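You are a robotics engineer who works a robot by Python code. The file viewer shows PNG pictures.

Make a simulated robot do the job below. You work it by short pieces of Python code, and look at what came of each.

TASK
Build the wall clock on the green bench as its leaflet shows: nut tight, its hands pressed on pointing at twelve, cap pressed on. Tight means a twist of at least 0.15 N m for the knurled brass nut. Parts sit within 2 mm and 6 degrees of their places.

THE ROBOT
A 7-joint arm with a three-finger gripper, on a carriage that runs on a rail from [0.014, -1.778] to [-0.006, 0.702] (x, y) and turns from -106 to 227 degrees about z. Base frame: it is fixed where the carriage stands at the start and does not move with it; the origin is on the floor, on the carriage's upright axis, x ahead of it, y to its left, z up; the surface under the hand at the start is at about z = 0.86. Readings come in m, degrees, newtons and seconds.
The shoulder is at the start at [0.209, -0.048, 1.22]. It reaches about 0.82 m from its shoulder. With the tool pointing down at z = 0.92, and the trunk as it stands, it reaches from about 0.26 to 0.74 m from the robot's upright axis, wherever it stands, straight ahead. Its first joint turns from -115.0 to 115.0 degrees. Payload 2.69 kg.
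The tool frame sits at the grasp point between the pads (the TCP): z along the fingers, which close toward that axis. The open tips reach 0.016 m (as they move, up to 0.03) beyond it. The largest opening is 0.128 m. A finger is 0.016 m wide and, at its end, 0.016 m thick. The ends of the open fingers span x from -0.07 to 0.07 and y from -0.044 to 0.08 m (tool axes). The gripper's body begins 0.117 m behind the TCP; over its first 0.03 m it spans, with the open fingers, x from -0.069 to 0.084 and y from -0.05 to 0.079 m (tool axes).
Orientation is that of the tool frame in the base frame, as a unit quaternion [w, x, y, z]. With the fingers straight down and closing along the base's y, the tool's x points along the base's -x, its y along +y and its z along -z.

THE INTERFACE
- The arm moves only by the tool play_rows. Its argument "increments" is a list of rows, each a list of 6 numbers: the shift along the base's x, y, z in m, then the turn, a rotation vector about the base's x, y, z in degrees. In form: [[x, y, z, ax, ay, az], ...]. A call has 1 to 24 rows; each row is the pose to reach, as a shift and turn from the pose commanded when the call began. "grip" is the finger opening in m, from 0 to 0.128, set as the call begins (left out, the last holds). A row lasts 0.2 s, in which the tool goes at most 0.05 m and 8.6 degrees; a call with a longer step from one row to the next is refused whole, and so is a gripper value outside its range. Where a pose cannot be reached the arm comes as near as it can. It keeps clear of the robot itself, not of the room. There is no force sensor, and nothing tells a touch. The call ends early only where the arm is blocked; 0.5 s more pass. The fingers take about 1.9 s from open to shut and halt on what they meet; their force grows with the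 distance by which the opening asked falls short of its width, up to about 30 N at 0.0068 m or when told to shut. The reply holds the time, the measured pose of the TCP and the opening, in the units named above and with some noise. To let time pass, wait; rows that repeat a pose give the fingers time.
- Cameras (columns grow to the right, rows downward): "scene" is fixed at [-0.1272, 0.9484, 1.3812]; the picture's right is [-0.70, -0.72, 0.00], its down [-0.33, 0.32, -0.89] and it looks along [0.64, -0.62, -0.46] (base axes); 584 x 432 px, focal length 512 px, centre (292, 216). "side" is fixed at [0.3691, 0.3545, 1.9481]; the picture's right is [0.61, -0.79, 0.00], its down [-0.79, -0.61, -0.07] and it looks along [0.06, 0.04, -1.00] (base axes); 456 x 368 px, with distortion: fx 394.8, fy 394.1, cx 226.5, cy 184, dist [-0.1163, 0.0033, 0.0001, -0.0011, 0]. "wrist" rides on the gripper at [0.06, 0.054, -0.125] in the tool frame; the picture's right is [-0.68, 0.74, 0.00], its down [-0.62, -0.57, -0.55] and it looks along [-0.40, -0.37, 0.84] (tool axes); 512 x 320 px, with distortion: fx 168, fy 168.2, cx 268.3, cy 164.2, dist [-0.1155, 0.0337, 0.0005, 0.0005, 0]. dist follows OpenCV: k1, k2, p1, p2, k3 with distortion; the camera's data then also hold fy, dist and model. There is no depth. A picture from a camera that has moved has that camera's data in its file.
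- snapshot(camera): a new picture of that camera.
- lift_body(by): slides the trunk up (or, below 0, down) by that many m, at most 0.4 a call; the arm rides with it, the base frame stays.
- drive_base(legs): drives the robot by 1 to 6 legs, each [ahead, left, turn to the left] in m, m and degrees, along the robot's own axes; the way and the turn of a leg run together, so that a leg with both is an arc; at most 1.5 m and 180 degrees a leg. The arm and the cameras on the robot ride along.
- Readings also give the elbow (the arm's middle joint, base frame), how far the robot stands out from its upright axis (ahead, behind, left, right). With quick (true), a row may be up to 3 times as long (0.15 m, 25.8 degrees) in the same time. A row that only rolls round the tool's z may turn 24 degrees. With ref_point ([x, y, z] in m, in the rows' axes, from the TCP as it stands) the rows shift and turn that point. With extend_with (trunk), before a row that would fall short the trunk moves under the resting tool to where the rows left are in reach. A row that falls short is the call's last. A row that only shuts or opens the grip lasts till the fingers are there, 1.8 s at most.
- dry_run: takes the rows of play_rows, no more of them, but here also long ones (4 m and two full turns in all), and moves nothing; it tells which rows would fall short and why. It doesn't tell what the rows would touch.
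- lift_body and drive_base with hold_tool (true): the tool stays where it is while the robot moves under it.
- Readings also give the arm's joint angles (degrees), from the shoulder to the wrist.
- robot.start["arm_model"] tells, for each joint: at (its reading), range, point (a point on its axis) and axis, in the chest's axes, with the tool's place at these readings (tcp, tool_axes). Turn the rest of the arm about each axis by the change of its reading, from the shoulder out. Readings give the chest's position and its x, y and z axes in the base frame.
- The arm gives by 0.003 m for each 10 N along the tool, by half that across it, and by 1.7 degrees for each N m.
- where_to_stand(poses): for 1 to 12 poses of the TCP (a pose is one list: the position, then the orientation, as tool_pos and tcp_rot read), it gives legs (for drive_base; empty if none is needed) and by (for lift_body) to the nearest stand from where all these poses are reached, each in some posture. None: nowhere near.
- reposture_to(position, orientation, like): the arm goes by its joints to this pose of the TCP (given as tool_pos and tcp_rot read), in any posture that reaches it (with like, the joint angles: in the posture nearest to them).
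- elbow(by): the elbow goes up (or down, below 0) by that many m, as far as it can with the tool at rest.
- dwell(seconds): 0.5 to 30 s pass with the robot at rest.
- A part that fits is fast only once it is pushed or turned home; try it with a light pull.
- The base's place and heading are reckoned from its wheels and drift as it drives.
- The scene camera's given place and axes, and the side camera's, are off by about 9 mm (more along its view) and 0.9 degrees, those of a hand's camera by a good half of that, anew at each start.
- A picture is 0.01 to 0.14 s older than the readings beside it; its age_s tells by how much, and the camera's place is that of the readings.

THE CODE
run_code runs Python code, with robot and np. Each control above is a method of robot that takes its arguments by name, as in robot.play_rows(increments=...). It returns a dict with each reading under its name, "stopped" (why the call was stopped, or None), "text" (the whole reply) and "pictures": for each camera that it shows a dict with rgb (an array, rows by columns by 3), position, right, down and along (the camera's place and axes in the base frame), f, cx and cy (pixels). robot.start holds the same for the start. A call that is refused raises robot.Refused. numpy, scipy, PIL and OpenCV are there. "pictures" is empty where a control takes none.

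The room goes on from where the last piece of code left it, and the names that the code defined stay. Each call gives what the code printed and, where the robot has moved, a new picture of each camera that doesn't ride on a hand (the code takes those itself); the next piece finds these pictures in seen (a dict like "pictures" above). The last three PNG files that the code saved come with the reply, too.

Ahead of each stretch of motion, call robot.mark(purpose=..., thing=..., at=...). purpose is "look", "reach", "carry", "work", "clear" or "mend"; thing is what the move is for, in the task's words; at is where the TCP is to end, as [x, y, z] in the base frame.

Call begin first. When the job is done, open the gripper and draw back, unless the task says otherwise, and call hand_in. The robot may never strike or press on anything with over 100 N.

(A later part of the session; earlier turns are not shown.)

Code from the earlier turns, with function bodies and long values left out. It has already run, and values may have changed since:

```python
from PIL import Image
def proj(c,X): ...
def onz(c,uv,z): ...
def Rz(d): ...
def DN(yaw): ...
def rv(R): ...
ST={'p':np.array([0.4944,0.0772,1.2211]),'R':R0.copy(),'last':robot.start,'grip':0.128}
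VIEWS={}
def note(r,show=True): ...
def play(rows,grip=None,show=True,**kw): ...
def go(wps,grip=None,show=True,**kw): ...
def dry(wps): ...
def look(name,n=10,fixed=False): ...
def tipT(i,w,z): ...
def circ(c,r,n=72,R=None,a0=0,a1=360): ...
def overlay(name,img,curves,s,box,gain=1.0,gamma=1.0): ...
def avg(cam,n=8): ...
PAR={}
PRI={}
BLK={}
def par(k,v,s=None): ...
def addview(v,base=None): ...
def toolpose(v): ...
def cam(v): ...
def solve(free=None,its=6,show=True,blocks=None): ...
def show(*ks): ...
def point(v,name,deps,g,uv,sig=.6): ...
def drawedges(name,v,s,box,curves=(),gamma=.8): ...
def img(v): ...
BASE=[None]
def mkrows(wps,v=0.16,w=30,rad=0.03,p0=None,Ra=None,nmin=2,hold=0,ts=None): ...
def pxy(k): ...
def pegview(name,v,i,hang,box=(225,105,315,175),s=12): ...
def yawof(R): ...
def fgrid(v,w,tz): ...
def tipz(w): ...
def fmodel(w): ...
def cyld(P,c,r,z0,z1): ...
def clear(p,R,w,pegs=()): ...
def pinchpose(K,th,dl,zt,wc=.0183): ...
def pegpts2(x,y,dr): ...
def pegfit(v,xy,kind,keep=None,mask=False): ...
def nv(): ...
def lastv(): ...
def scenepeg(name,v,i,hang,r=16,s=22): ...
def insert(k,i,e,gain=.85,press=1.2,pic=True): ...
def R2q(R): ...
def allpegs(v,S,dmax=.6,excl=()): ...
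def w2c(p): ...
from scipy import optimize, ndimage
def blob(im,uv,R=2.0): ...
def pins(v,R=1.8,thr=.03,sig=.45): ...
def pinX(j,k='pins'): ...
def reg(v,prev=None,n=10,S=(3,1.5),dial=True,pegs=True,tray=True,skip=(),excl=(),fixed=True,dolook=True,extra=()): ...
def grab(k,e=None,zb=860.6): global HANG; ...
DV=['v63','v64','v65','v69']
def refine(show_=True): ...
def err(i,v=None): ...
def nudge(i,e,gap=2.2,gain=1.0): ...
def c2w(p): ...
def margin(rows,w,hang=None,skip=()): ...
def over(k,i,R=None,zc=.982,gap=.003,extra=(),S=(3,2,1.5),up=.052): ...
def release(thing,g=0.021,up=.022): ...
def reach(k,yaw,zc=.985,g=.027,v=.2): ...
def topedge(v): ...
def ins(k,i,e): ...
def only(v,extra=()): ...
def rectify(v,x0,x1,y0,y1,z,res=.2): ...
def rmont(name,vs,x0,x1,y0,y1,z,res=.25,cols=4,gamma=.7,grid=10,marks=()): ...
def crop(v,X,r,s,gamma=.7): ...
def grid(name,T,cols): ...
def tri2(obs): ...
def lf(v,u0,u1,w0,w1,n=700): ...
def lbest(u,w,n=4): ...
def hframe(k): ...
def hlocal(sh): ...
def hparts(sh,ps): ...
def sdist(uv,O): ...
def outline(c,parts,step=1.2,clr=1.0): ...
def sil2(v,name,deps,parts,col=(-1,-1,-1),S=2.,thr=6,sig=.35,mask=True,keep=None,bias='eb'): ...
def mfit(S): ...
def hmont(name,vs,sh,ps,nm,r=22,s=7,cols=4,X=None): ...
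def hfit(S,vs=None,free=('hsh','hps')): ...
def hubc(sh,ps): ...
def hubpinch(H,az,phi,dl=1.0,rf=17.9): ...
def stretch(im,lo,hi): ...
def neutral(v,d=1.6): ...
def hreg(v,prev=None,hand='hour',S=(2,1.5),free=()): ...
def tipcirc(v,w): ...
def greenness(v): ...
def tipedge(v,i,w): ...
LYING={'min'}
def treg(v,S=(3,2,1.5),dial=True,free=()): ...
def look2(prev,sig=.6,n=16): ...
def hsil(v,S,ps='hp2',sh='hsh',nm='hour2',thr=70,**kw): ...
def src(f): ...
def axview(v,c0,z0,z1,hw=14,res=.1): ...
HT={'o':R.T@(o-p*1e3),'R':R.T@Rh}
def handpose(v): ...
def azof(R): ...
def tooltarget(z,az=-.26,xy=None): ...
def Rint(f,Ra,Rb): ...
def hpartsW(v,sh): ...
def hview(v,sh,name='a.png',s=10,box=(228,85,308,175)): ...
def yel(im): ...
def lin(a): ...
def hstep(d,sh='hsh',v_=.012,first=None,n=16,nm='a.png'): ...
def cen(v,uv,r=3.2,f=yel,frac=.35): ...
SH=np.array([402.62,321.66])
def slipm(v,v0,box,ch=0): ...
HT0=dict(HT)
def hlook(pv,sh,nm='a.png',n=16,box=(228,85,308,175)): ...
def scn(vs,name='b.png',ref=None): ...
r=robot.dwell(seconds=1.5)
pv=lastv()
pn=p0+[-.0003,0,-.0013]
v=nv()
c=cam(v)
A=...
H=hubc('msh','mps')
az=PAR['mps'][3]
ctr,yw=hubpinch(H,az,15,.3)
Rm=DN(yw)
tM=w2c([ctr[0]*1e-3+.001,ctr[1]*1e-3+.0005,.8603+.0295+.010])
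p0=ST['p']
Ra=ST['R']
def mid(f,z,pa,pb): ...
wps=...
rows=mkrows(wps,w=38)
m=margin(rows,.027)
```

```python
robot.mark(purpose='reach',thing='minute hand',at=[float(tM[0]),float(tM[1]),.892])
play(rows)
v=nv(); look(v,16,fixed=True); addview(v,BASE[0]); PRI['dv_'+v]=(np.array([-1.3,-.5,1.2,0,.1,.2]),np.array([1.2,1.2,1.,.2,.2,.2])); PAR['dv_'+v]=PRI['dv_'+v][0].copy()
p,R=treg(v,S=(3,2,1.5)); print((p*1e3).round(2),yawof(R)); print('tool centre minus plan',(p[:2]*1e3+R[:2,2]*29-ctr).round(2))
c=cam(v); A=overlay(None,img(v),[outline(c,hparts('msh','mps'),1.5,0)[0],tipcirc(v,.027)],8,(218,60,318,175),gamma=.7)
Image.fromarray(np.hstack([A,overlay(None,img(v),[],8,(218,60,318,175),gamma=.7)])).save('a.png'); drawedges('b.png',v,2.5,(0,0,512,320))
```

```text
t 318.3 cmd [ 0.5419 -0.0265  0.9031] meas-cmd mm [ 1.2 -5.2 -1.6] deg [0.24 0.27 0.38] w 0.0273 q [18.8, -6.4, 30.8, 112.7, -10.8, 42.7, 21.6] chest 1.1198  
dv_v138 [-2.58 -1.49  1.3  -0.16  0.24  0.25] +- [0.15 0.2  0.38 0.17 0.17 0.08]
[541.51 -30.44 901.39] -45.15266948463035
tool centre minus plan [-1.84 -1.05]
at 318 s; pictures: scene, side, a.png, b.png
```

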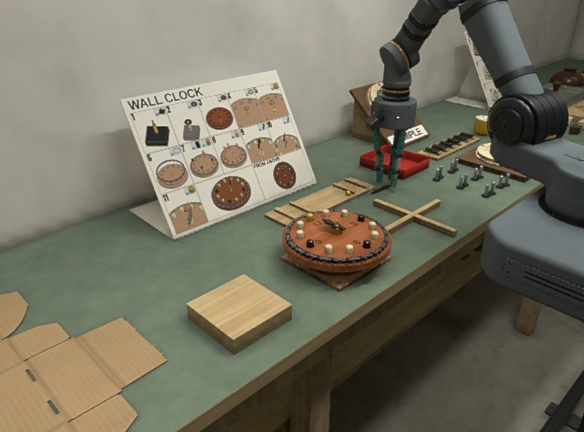

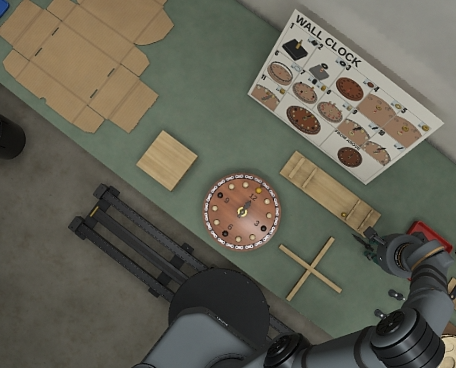

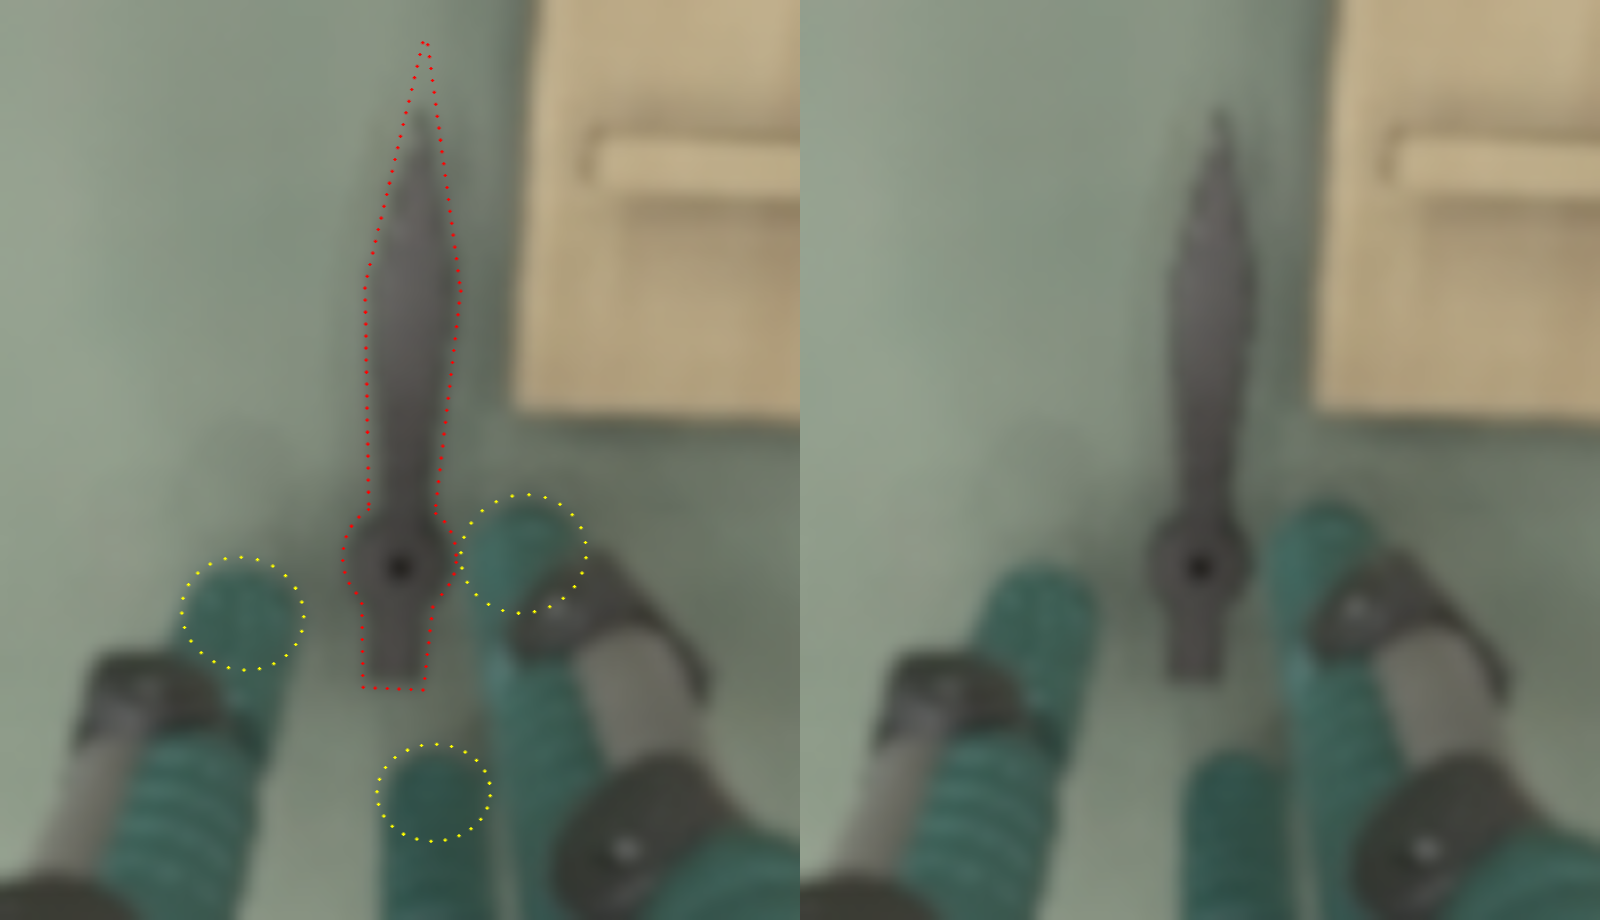

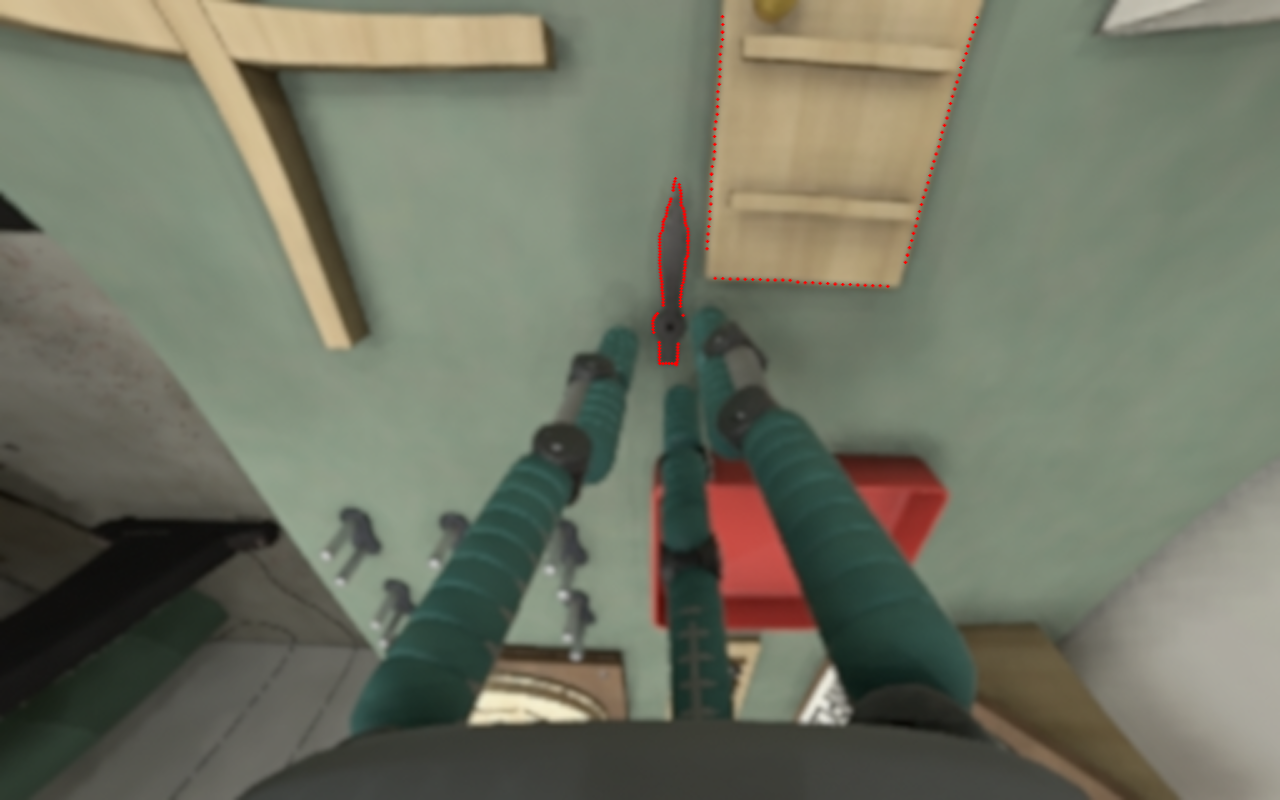

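```python
v='v138'; dark=lambda im:np.clip(70-im.mean(2),0,None)
u=cen(v,(267.4,130.4),2.5,f=dark,frac=.45); c=cam(v); Xh=onz(c,u,.8618)*1e3; print(u.round(2),Xh.round(2))
print([k for k in BLK if len(k)>2 and k[2]=='min'], PRI.get('msh'), PRI.get('mps'))
PAR['msh'][4]=58
for S in (2.5,1.5,1.5):
    sil2(v,'min',['msh','mps'],lambda:hparts('msh','mps'),col=(-.3,-1,-.4),S=S,thr=4,sig=.15,mask=False)
    point(v,'minhole',['mps'],lambda:PAR['mps'][:3]+[0,0,1.5],u,.15)
    solve(free=['msh','mps','dv_'+v],blocks=lambda k:len(k)>2 and (k[1]==v or k[2]=='min'),show=False)
show('msh','mps','dv_'+v)
c=cam(v); A=overlay(None,img(v),[outline(c,hparts('msh','mps'),1.5,0)[0],proj(c,circ((PAR['mps'][:3]+[0,0,1.5])*1e-3,.0017,8))],8,(218,60,318,175),gamma=.7)
B=overlay(None,stretch(img(v),20,110),[],23,(248,112,288,152))
Image.fromarray(np.hstack([A,B])).save('a.png')
p,R=toolpose(v); ctr,yw=hubpinch(hubc('msh','mps'),PAR['mps'][3],15,.3); print('tool minus plan',(p[:2]*1e3+R[:2,2]*29-ctr).round(2),'yaw',yawof(R)-yw)
print('hour-like',(np.r_[PAR['mps'][:3]]-R@HT0['o']-p*1e3).round(2))
```

```text
[267.71 130.37] [541.33 -21.48 861.8 ]
[('e', 'v113', 'min'), ('e', 'v45', 'min'), ('e', 'v47', 'min'), ('e', 'v3', 'min'), ('e', 'v50', 'min'), ('e', 'v1', 'min'), ('e', 'v96', 'min'), ('e', 'v94', 'min'), ('e', 'v43', 'min'), ('e', 'v35', 'min'), ('e', 'v55', 'min'), ('e', 'v83', 'min'), ('e', 'v87', 'min'), ('e', 'v41b', 'min'), ('e', 'v86', 'min'), ('e', 'scene@v99', 'min'), ('e', 'side@v99', 'min'), ('e', 'v114', 'min'), ('e', 'v115', 'min'), ('e', 'v116', 'min'), ('e', 'v117', 'min'), ('e', 'v118', 'min'), ('e', 'v120', 'min'), ('e', 'v121', 'min'), ('e', 'v122', 'min'), ('e', 'v138', 'min')] (array([ 7.3,  3. ,  1.6,  0. , 60. , 36. ,  5.5,  3.6, 17.5,  4.4,  4.4]), array([1. , 1.5,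 1. , 0.1, 3. , 4. , 1.5, 1.5, 2. , 1.5, 1.5])) (array([541. , -21. , 860.6,  89. ,   0. ,   0. ]), array([3. , 3. , 0.7, 5. , 1.5, 1.5]))
msh [ 7.77  1.8   2.35  0.01 62.39 35.65  5.99  3.68 18.41  4.28  4.74] +- [0.07 0.36 0.21 0.1  0.33 0.35 0.05 0.1  0.23 0.11 0.19]
mps [541.01 -20.98 860.1   89.39  -0.36   0.96] +- [0.04 0.18 0.17 0.06 0.19 0.84]
dv_v138 [-2.59 -1.45  1.31 -0.17  0.23  0.25] +- [0.12 0.19 0.32 0.17 0.16 0.06]
tool minus plan [-1.88 -0.41] yaw 0.4503866090991906
hour-like [  2.01   0.58 -10.87]
at 318 s; pictures: a.png
```

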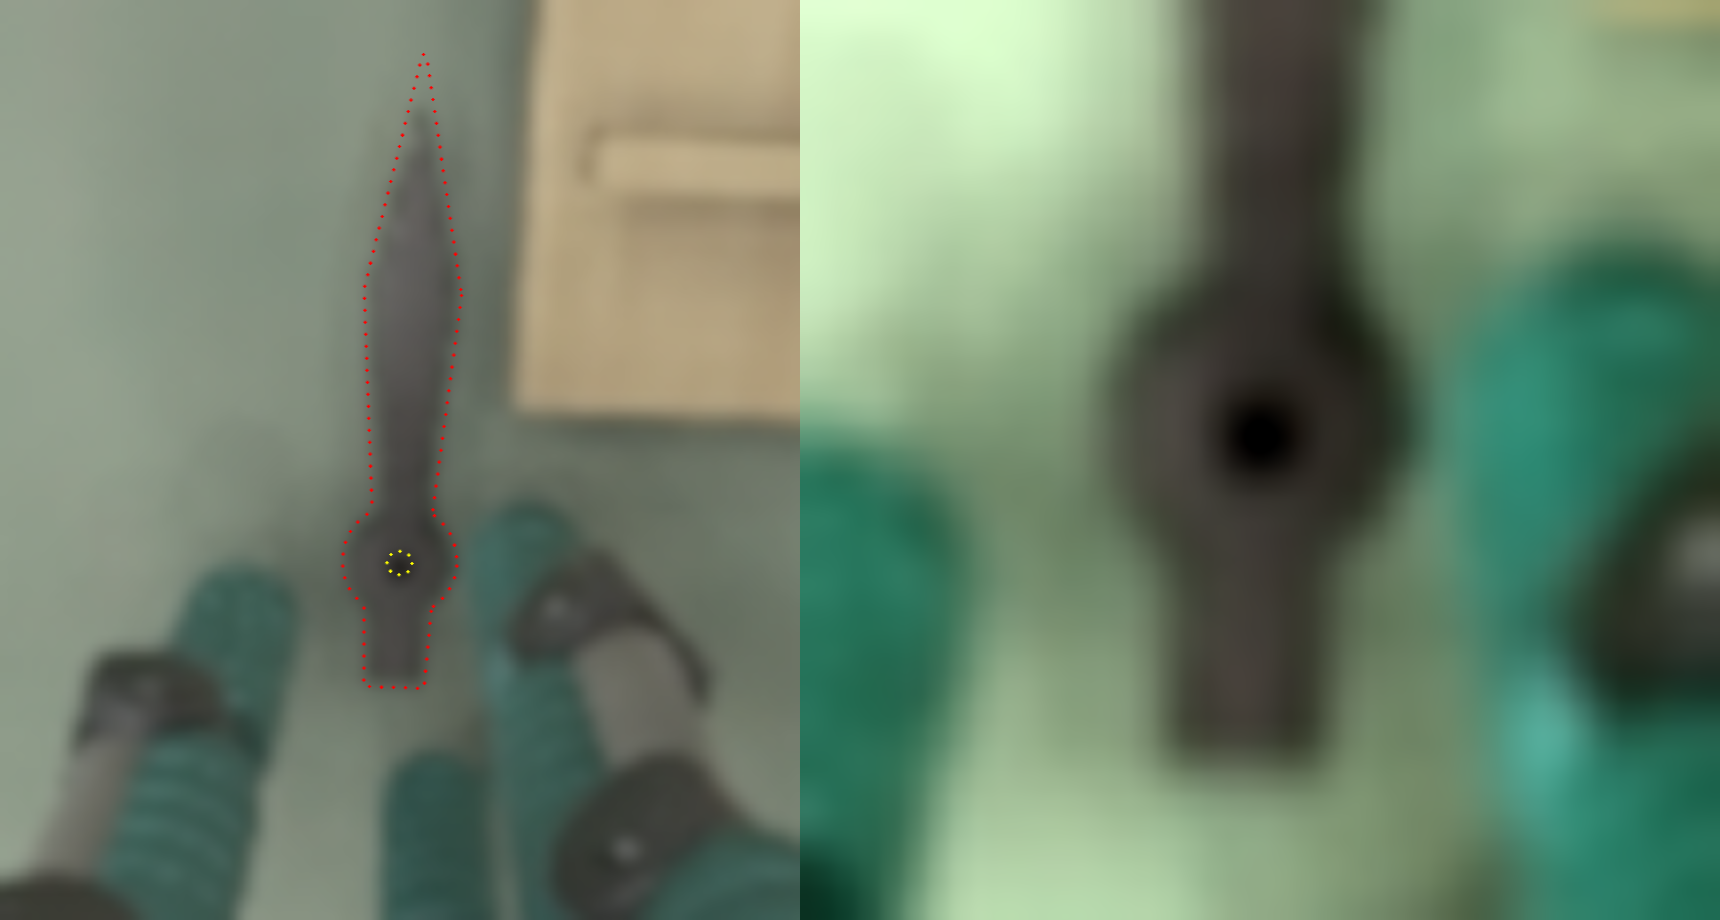

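```python
p0=ST['p'].copy(); d=np.array([1.8,.45,0])*1e-3; pv=lastv()
go([(p0+d+[0,0,-.004],Rz(-.4)@ST['R'],.014),(p0+d+[0,0,-.0112],None,.016)])
v=look2(pv); p,R=treg(v,S=(2.5,1.5)); print((p*1e3).round(2),yawof(R))
print('hour-like',(np.r_[PAR['mps'][:3]]-R@HT0['o']-p*1e3).round(2))
def mv(v,w,name='a.png',ps='mps'):
    c=cam(v); u=cen(v,proj(c,(PAR[ps][:3]+[0,0,3])*1e-3)[0],2.5,f=dark,frac=.45); print('hole px',u.round(2))
    A=overlay(None,img(v),[outline(c,hparts('msh',ps),1.5,0)[0],tipcirc(v,w)],8,(218,60,318,175),gamma=.7)
    Image.fromarray(np.hstack([A,overlay(None,img(v),[],8,(218,60,318,175),gamma=.7)])).save(name)
mv(v,.027)
```

```text
t 319.7 cmd [ 0.5437 -0.0261  0.8919] meas-cmd mm [-0.8 -4.2 -0.8] deg [0.2  0.17 0.27] w 0.0273 q [18.5, -6.2, 32.6, 112.8, -10.1, 40.5, 22.7] chest 1.1198  
dv_v139 [-2.17 -1.51  1.92 -0.13  0.17  0.14] +- [0.09 0.13 0.25 0.09 0.09 0.06]
[543.74 -29.95 890.81] -45.66296474735629
hour-like [-0.34  0.08 -0.29]
hole px [265.34 134.46]
at 320 s; pictures: scene, side, a.png
```

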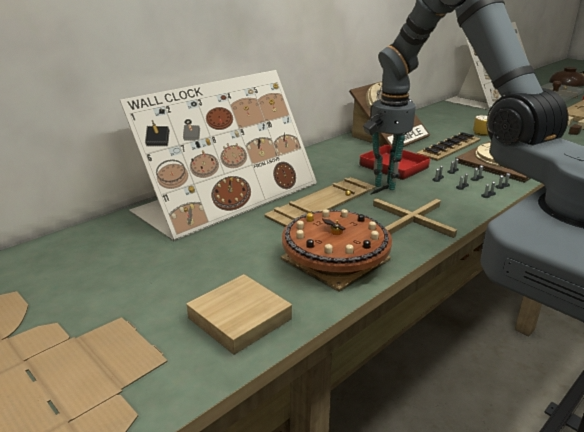

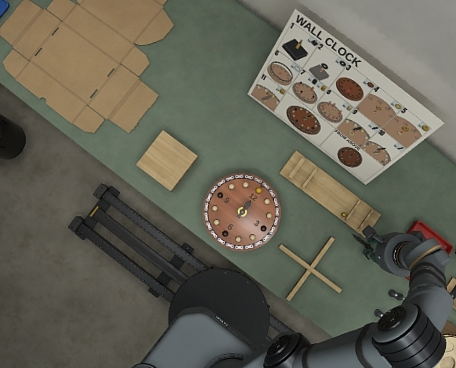

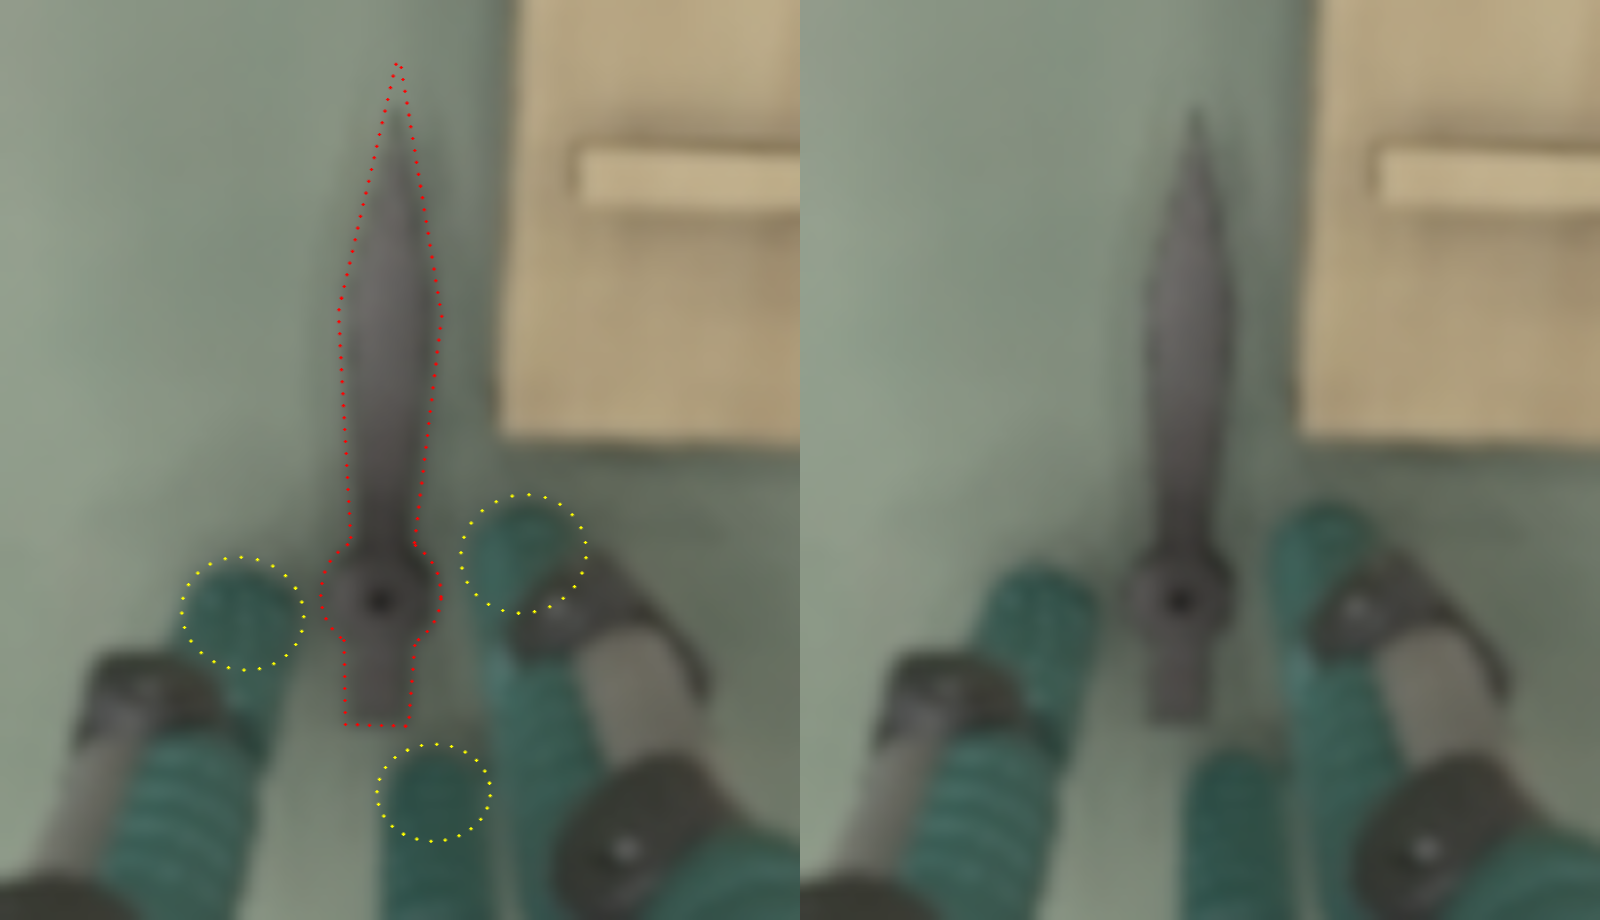

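```python
pv=lastv(); play([(ST['p']+[0,0,-.0005],ST['R'])],grip=.014)
v=look2(pv); 
LY=LYING.copy(); LYING.discard('min')
p,R=treg(v,S=(2,1.5)); print((p*1e3).round(2),yawof(R))
par('mp2',PAR['mps'].copy(),[1.5,1.5,.1,3,.1,.1])
for S in (2,1.5):
    sil2(v,'min2',['msh','mp2'],lambda:hparts('msh','mp2'),col=(-.3,-1,-.4),S=S,thr=4,sig=.15,mask=True)
    solve(free=['mp2'],blocks=lambda k:k==('e',v,'min2'),show=False)
show('mps','mp2'); mv(v,.019,ps='mp2'); print('shift',slipm(v,pv,(258,70,276,120),1))
```

```text
t 320.9 cmd [ 0.5437 -0.0261  0.8914] meas-cmd mm [ 1.5 -3.4 -0.1] deg [0.2  0.17 0.27] w 0.0196 q [18.4, -6.2, 32.7, 112.6, -10.2, 40.6, 22.8] chest 1.1198  
dv_v140 [-1.55 -0.73  1.77 -0.12  0.17  0.13] +- [0.14 0.15 0.28 0.09 0.1  0.08]
[544.36 -29.16 890.16] -45.675055052518026
mps [541.01 -20.98 860.1   89.39  -0.36   0.96] +- [0.04 0.18 0.17 0.06 0.19 0.84]
mp2 [542.41 -20.43 860.1   89.04  -0.37   0.97] +- [0.07 0.15 0.1  0.12 0.1  0.1 ]
hole px [265.97 135.26]
shift [0.93 0.5 ]
at 321 s; pictures: scene, side, a.png
```

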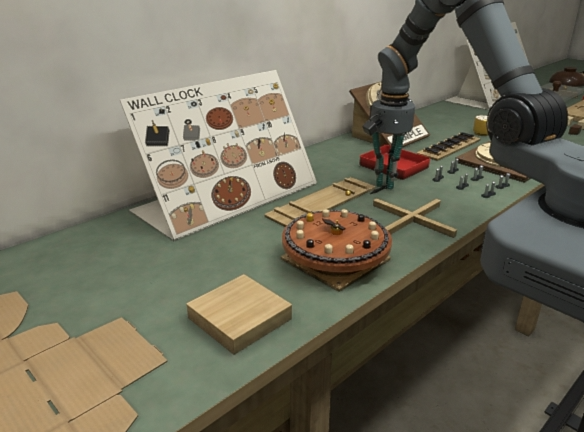

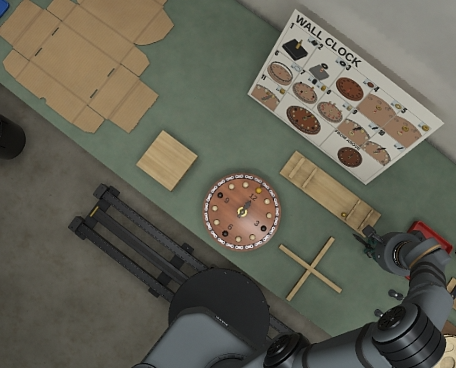

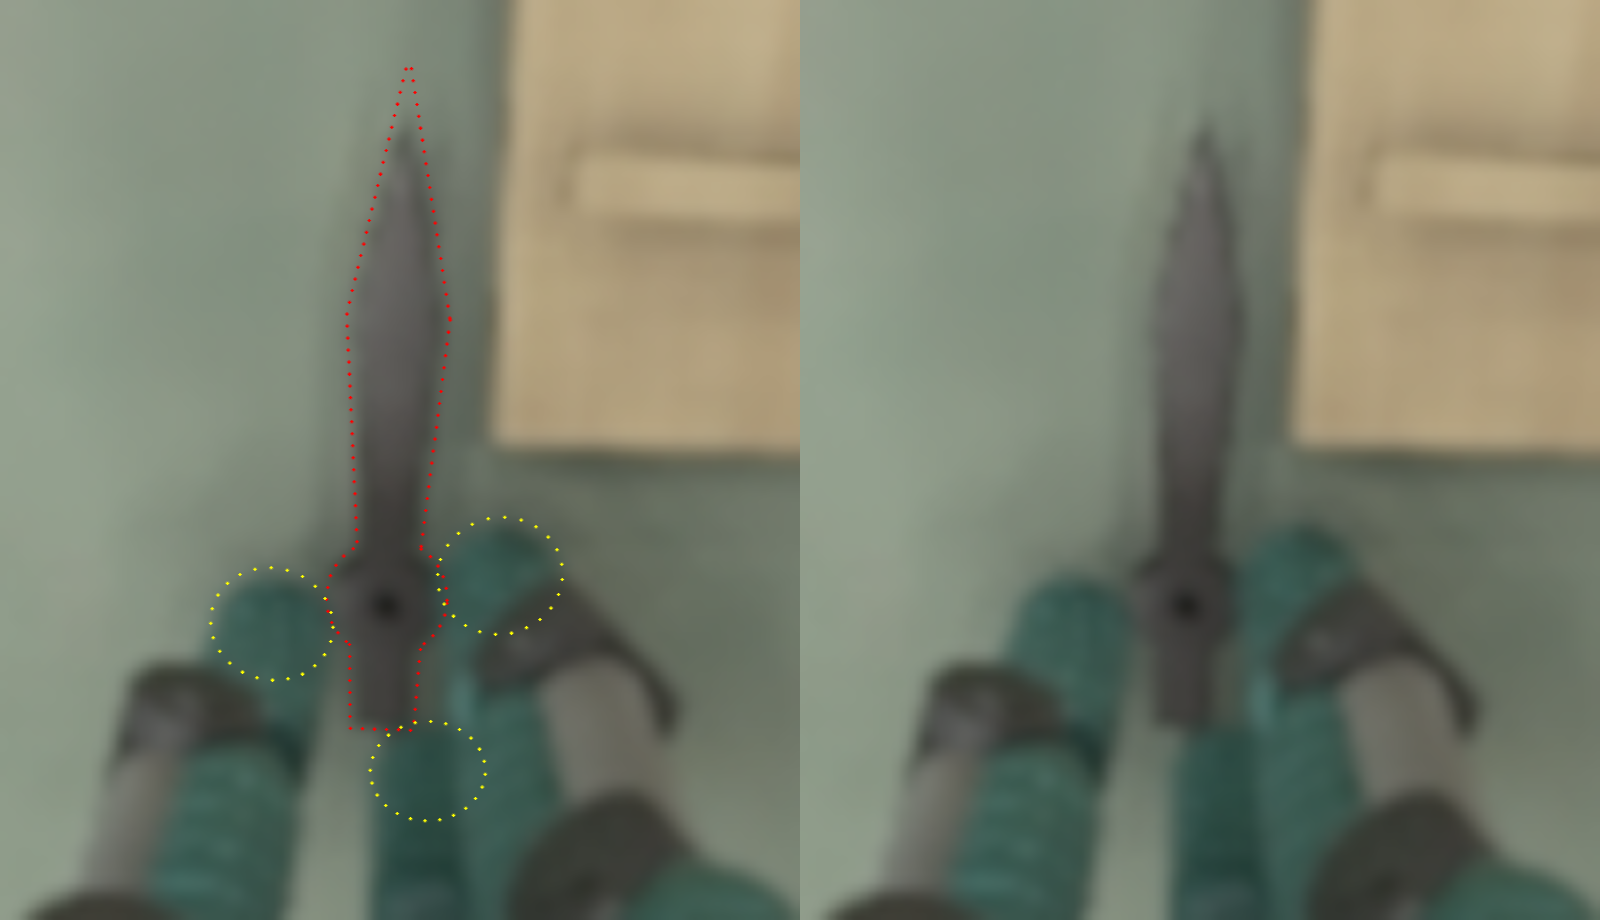

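```python
robot.mark(purpose='carry',thing='minute hand',at=[.393,.322,.968])
pv=lastv(); go([(ST['p']+[0,0,.016],None,.03)])
v=look2(pv,sig=1.); p,R=treg(v,S=(2.5,1.5)); print((p*1e3).round(2),yawof(R))
print('blade tip',slipm(v,pv,(260,72,278,95),0),'blade',slipm(v,pv,(259,95,277,124),0),'hole',cen(v,(266,135.2),2.5,f=dark,frac=.45).round(2),'tail',slipm(v,pv,(259,144,272,153),0))
grid('a.png',[overlay(None,img(w_),[],8,(228,60,308,175),gamma=.7) for w_ in (pv,v)],2)
u=proj(cam('scene'),[.541,0,.876])[0]; box=(int(u[0])-25,int(u[1])-20,int(u[0])+30,int(u[1])+20)
grid('b.png',[overlay(None,img('scene@'+w_),[],12,box,gamma=.7) for w_ in (pv,v)],2)
```

```text
t 322.2 cmd [ 0.5437 -0.0261  0.9074] meas-cmd mm [ 1.3 -5.1 -1. ] deg [0.2  0.17 0.27] w 0.0196 q [18.6, -6.2, 30.5, 111.8, -11.1, 44.1, 21.7] chest 1.1198  
dv_v141 [-1.55 -2.    1.3  -0.14  0.18  0.15] +- [0.17 0.17 0.33 0.1  0.1  0.08]
[544.34 -30.51 905.69] -45.657988957052964
blade tip [ 0.71 -1.71] blade [0.39 6.65] hole [266.17 135.31] tail [ 0.09 -0.02]
at 322 s; pictures: scene, side, a.png, b.png
```

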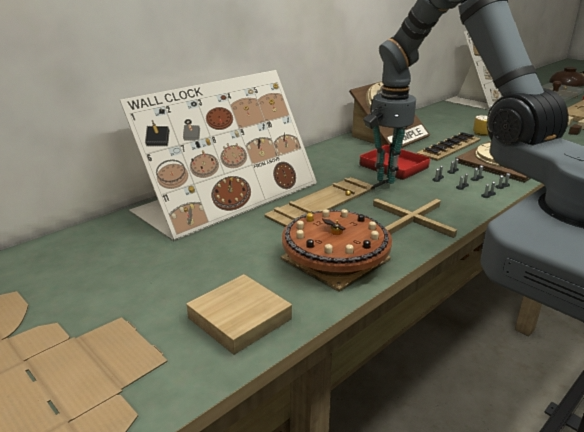

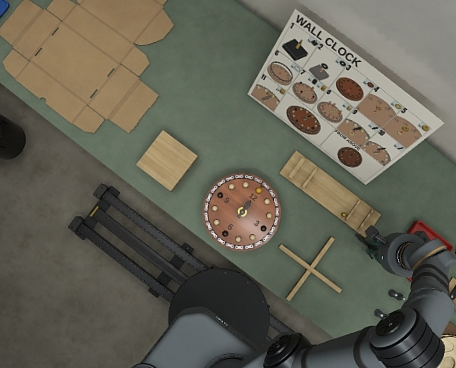

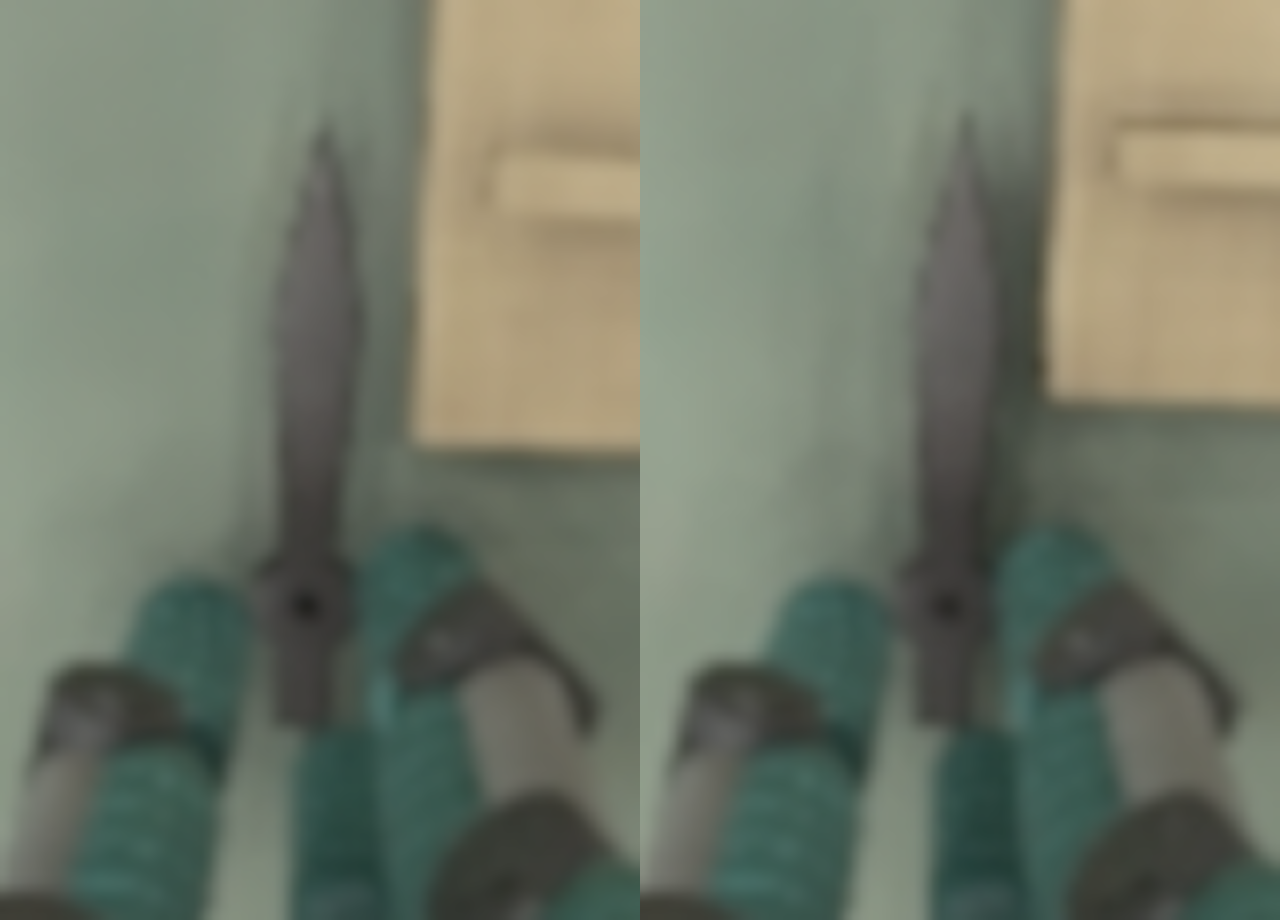

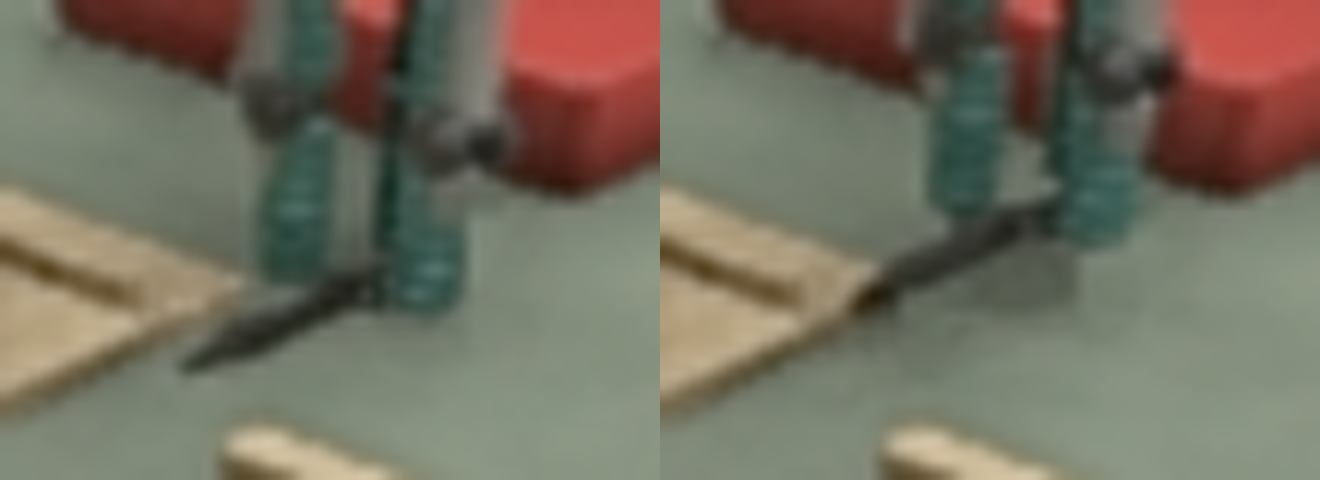

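```python
HTh=dict(HT)
p,R=toolpose('v140'); o,Rh=hframe('mp2'); Rh=Rz(PAR['mp2'][3]-.25)
ct=cam('tool'); HOLEPX=np.array([266.12,135.3])
def hang2o(hang,px,dz=3.): X=onz(ct,px,(hang-dz)*1e-3)*1e3; return np.r_[X[:2],hang]
HT={'o':hang2o(28.6,HOLEPX,2.7),'R':R.T@Rh}; print('hub in tool',HT['o'].round(2),'registered',(R.T@(o-p*1e3)).round(2),'hour',HT0['o'].round(2),hang2o(28.85,(265.41,134.27),1.5).round(2))
t,Rt=tooltarget(949.5,az=-.1); t=t+np.array([.3,-1.0,-.2])*1e-3; print(t.round(4),yawof(Rt))
p0=ST['p']; Ra=ST['R']
wps=[(p0+[0,0,.03],None,.1),(mid(.15,.975,p0,t),Rint(.12,Ra,Rt),.18),(mid(.5,.997,p0,t),Rint(.5,Ra,Rt),.2),(mid(1,.997,p0,t),Rt,.19),(t,None,.04)]
rows=mkrows(wps,w=36); m=margin(rows,.0196); print(len(rows),m[1::2]); print(dry([(r[0],r[1]) for r in rows[::2]]+[rows[-1]]))
assert min(x for x,_ in m)>5
play(rows)
v=nv(); p,R=reg(v,prev='v132',n=24,S=(3,2,1.5),pegs=False); DV.append(v)
o,Rh=handpose(v); print(v,'hub',o.round(2),'err',(o[:2]-SH).round(2),'az',azof(Rh).round(2),'tilt',rv(Rh@Rz(azof(Rh)).T).round(2))
hview(v,'msh',box=(228,62,308,162),s=9); scn(['v137','v124',v])
```

```text
hub in tool [ 7.54  5.13 28.6 ] registered [ 7.53  4.67 30.09] hour [ 7.95  4.47 30.45] [ 8.41  4.93 28.85]
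[0.3933 0.3222 0.9798] -134.8230581407524
19 [(11.7, 'tray'), (21.1, 'tray'), (38.4, 'tray'), (56.7, 'tray'), (69.9, 'tray'), (78.2, 'tray'), (86.0, 'tray'), (94.6, 'tray'), (87.6, 'dial'), (65.5, 'dial'), (48.7, 'dial'), (34.8, 'h2'), (33.0, 'h2'), (31.6, 'shaft'), (19.4, 'shaft'), (16.5, 'shaft'), (10.7, 'shaft'), (5.8, 'shaft'), (4.3, 'shaft')]
every row is in reach
Traceback (most recent call last):
  File "code192", line 10, in <module>
    assert min(x for x,_ in m)>5
           ^^^^^^^^^^^^^^^^^^^^^
AssertionError
at 322 s; pictures: scene, side
```

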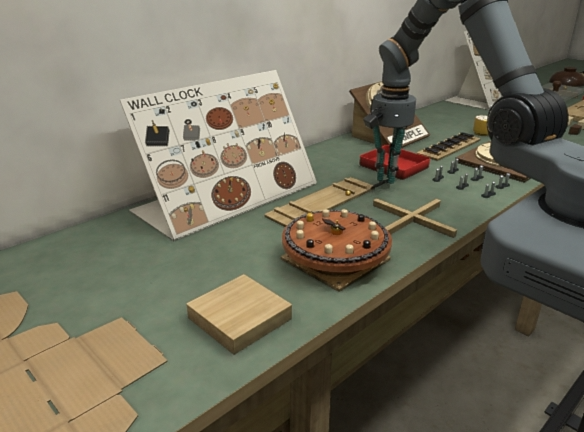

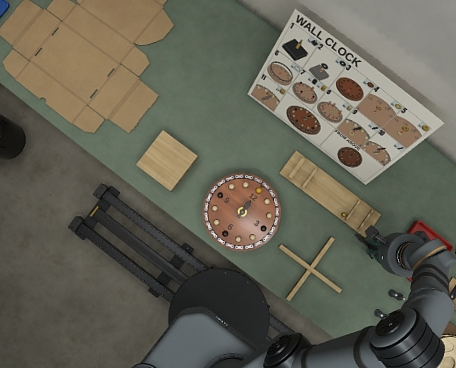

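```python
play(rows)
v=nv(); p,R=reg(v,prev='v132',n=24,S=(3,2,1.5),pegs=False); DV.append(v)
o,Rh=handpose(v); print(v,'hub',o.round(2),'err',(o[:2]-SH).round(2),'az',azof(Rh).round(2),'tilt',rv(Rh@Rz(azof(Rh)).T).round(2))
hview(v,'msh',box=(228,62,308,162),s=9); scn(['v137','v124',v])
```

```text
t 326.4 cmd [0.3933 0.3222 0.9798] meas-cmd mm [ 0.5 -4.1 -1.7] deg [ 0.09 -0.52  0.21] w 0.0196 q [-37.1, 4.5, 4.8, 131.5, -13.8, 50.4, 154.3] chest 1.1199  
dv_v142 [-0.    1.67  0.91 -0.08 -0.18 -0.04] +- [0.18 0.21 0.19 0.12 0.13 0.06]
  pins 28 [-0.04  0.08] [0.12 0.16]
v142 hub [402.8  322.18 950.53] err [0.18 0.52] az -0.14 tilt [-0.07 -0.18 -0.  ]
at 326 s; pictures: scene, side, a.png, b.png
```

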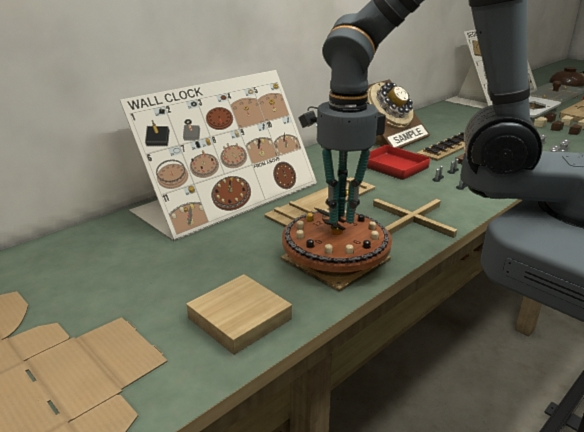

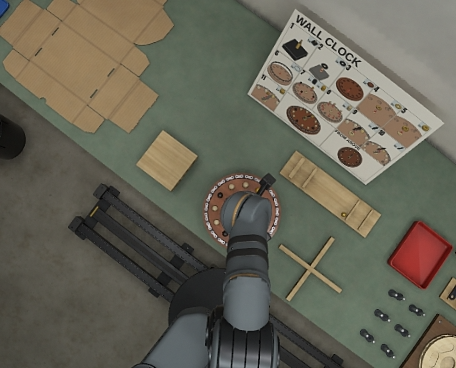

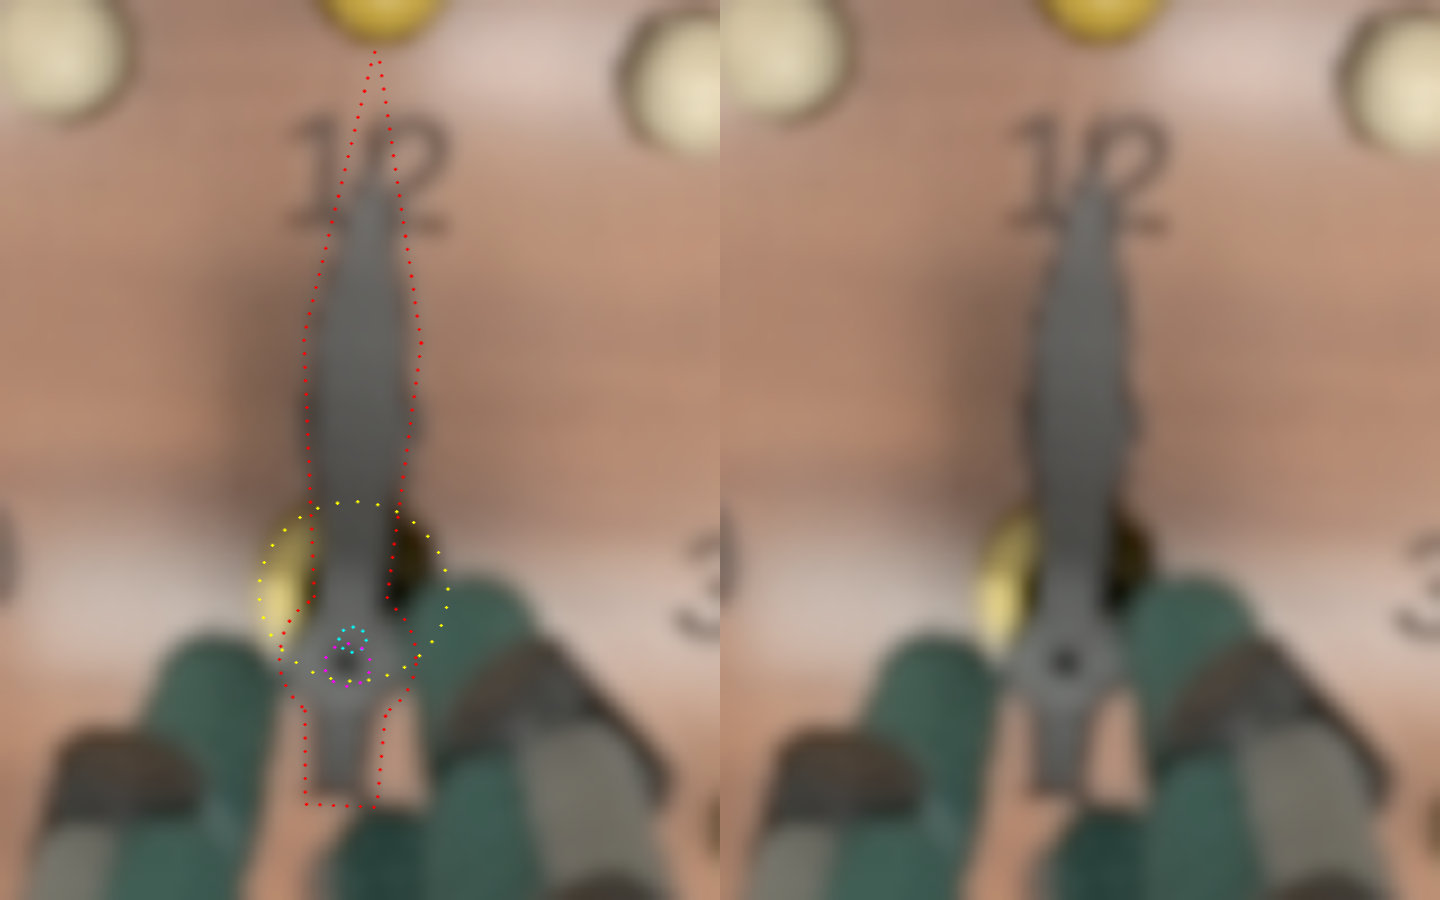

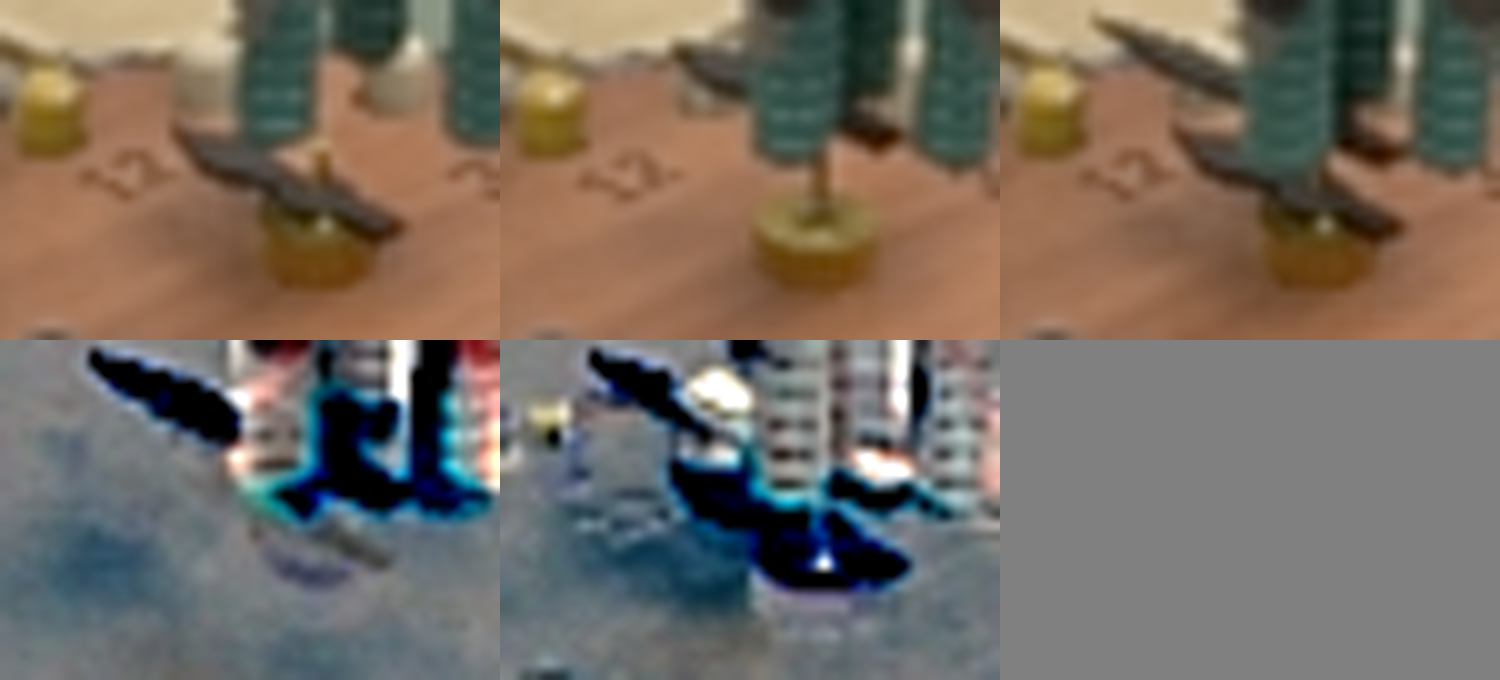

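```python
v='v142'; dark2=lambda im:np.clip(ndimage.grey_closing(im.mean(2),size=(7,7))-im.mean(2),0,None)
for w_ in ('v140','v141','v142'): print(w_,cen(w_,(266,135.2),2.3,f=dark2,frac=.4).round(2))
sc=avg('scene',24); VIEWS[v]['scene']=sc
im=np.asarray(img('scene@'+v),np.float32); cs=cam('scene')
o,Rh=handpose(v); PAR['hpD'][:]=[SH[0],SH[1],932.9,.3,0,0]
ms=PAR['msh'].copy(); PAR['msh'][:]=[7.6,3,3,0,58.5,35.6,5.8,3.5,18.3,4.1,4.3]
u=proj(cs,[.415,.3216,.94])[0]; box=(int(u[0])-20,int(u[1])-16,int(u[0])+20,int(u[1])+16)
A=overlay(None,im,[outline(cs,hparts('hsh','hpD'),.6,0)[0],outline(cs,hpartsW(v,'msh'),.6,0)[0],proj(cs,circ(np.r_[SH,930.4]*1e-3,.01192,30)),proj(cs,circ(np.r_[SH,945.5]*1e-3,.0016,8))],22,box,gamma=.7)
Image.fromarray(np.hstack([A,overlay(None,im,[],22,box,gamma=.7)])).save('a.png')
for d in np.eye(3): print(d,(proj(cs,o*1e-3+d*1e-3)-proj(cs,o*1e-3)).round(3))
hview(v,'msh','b.png',box=(246,112,286,158),s=20)
```

```text
v140 [265.91 135.31]
v141 [266.17 135.37]
v142 [265.94 135.13]
[1. 0. 0.] [[-0.406 -0.183]]
[0. 1. 0.] [[-0.361  0.175]]
[0. 0. 1.] [[ 0.022 -0.479]]
at 326 s; pictures: a.png, b.png
```

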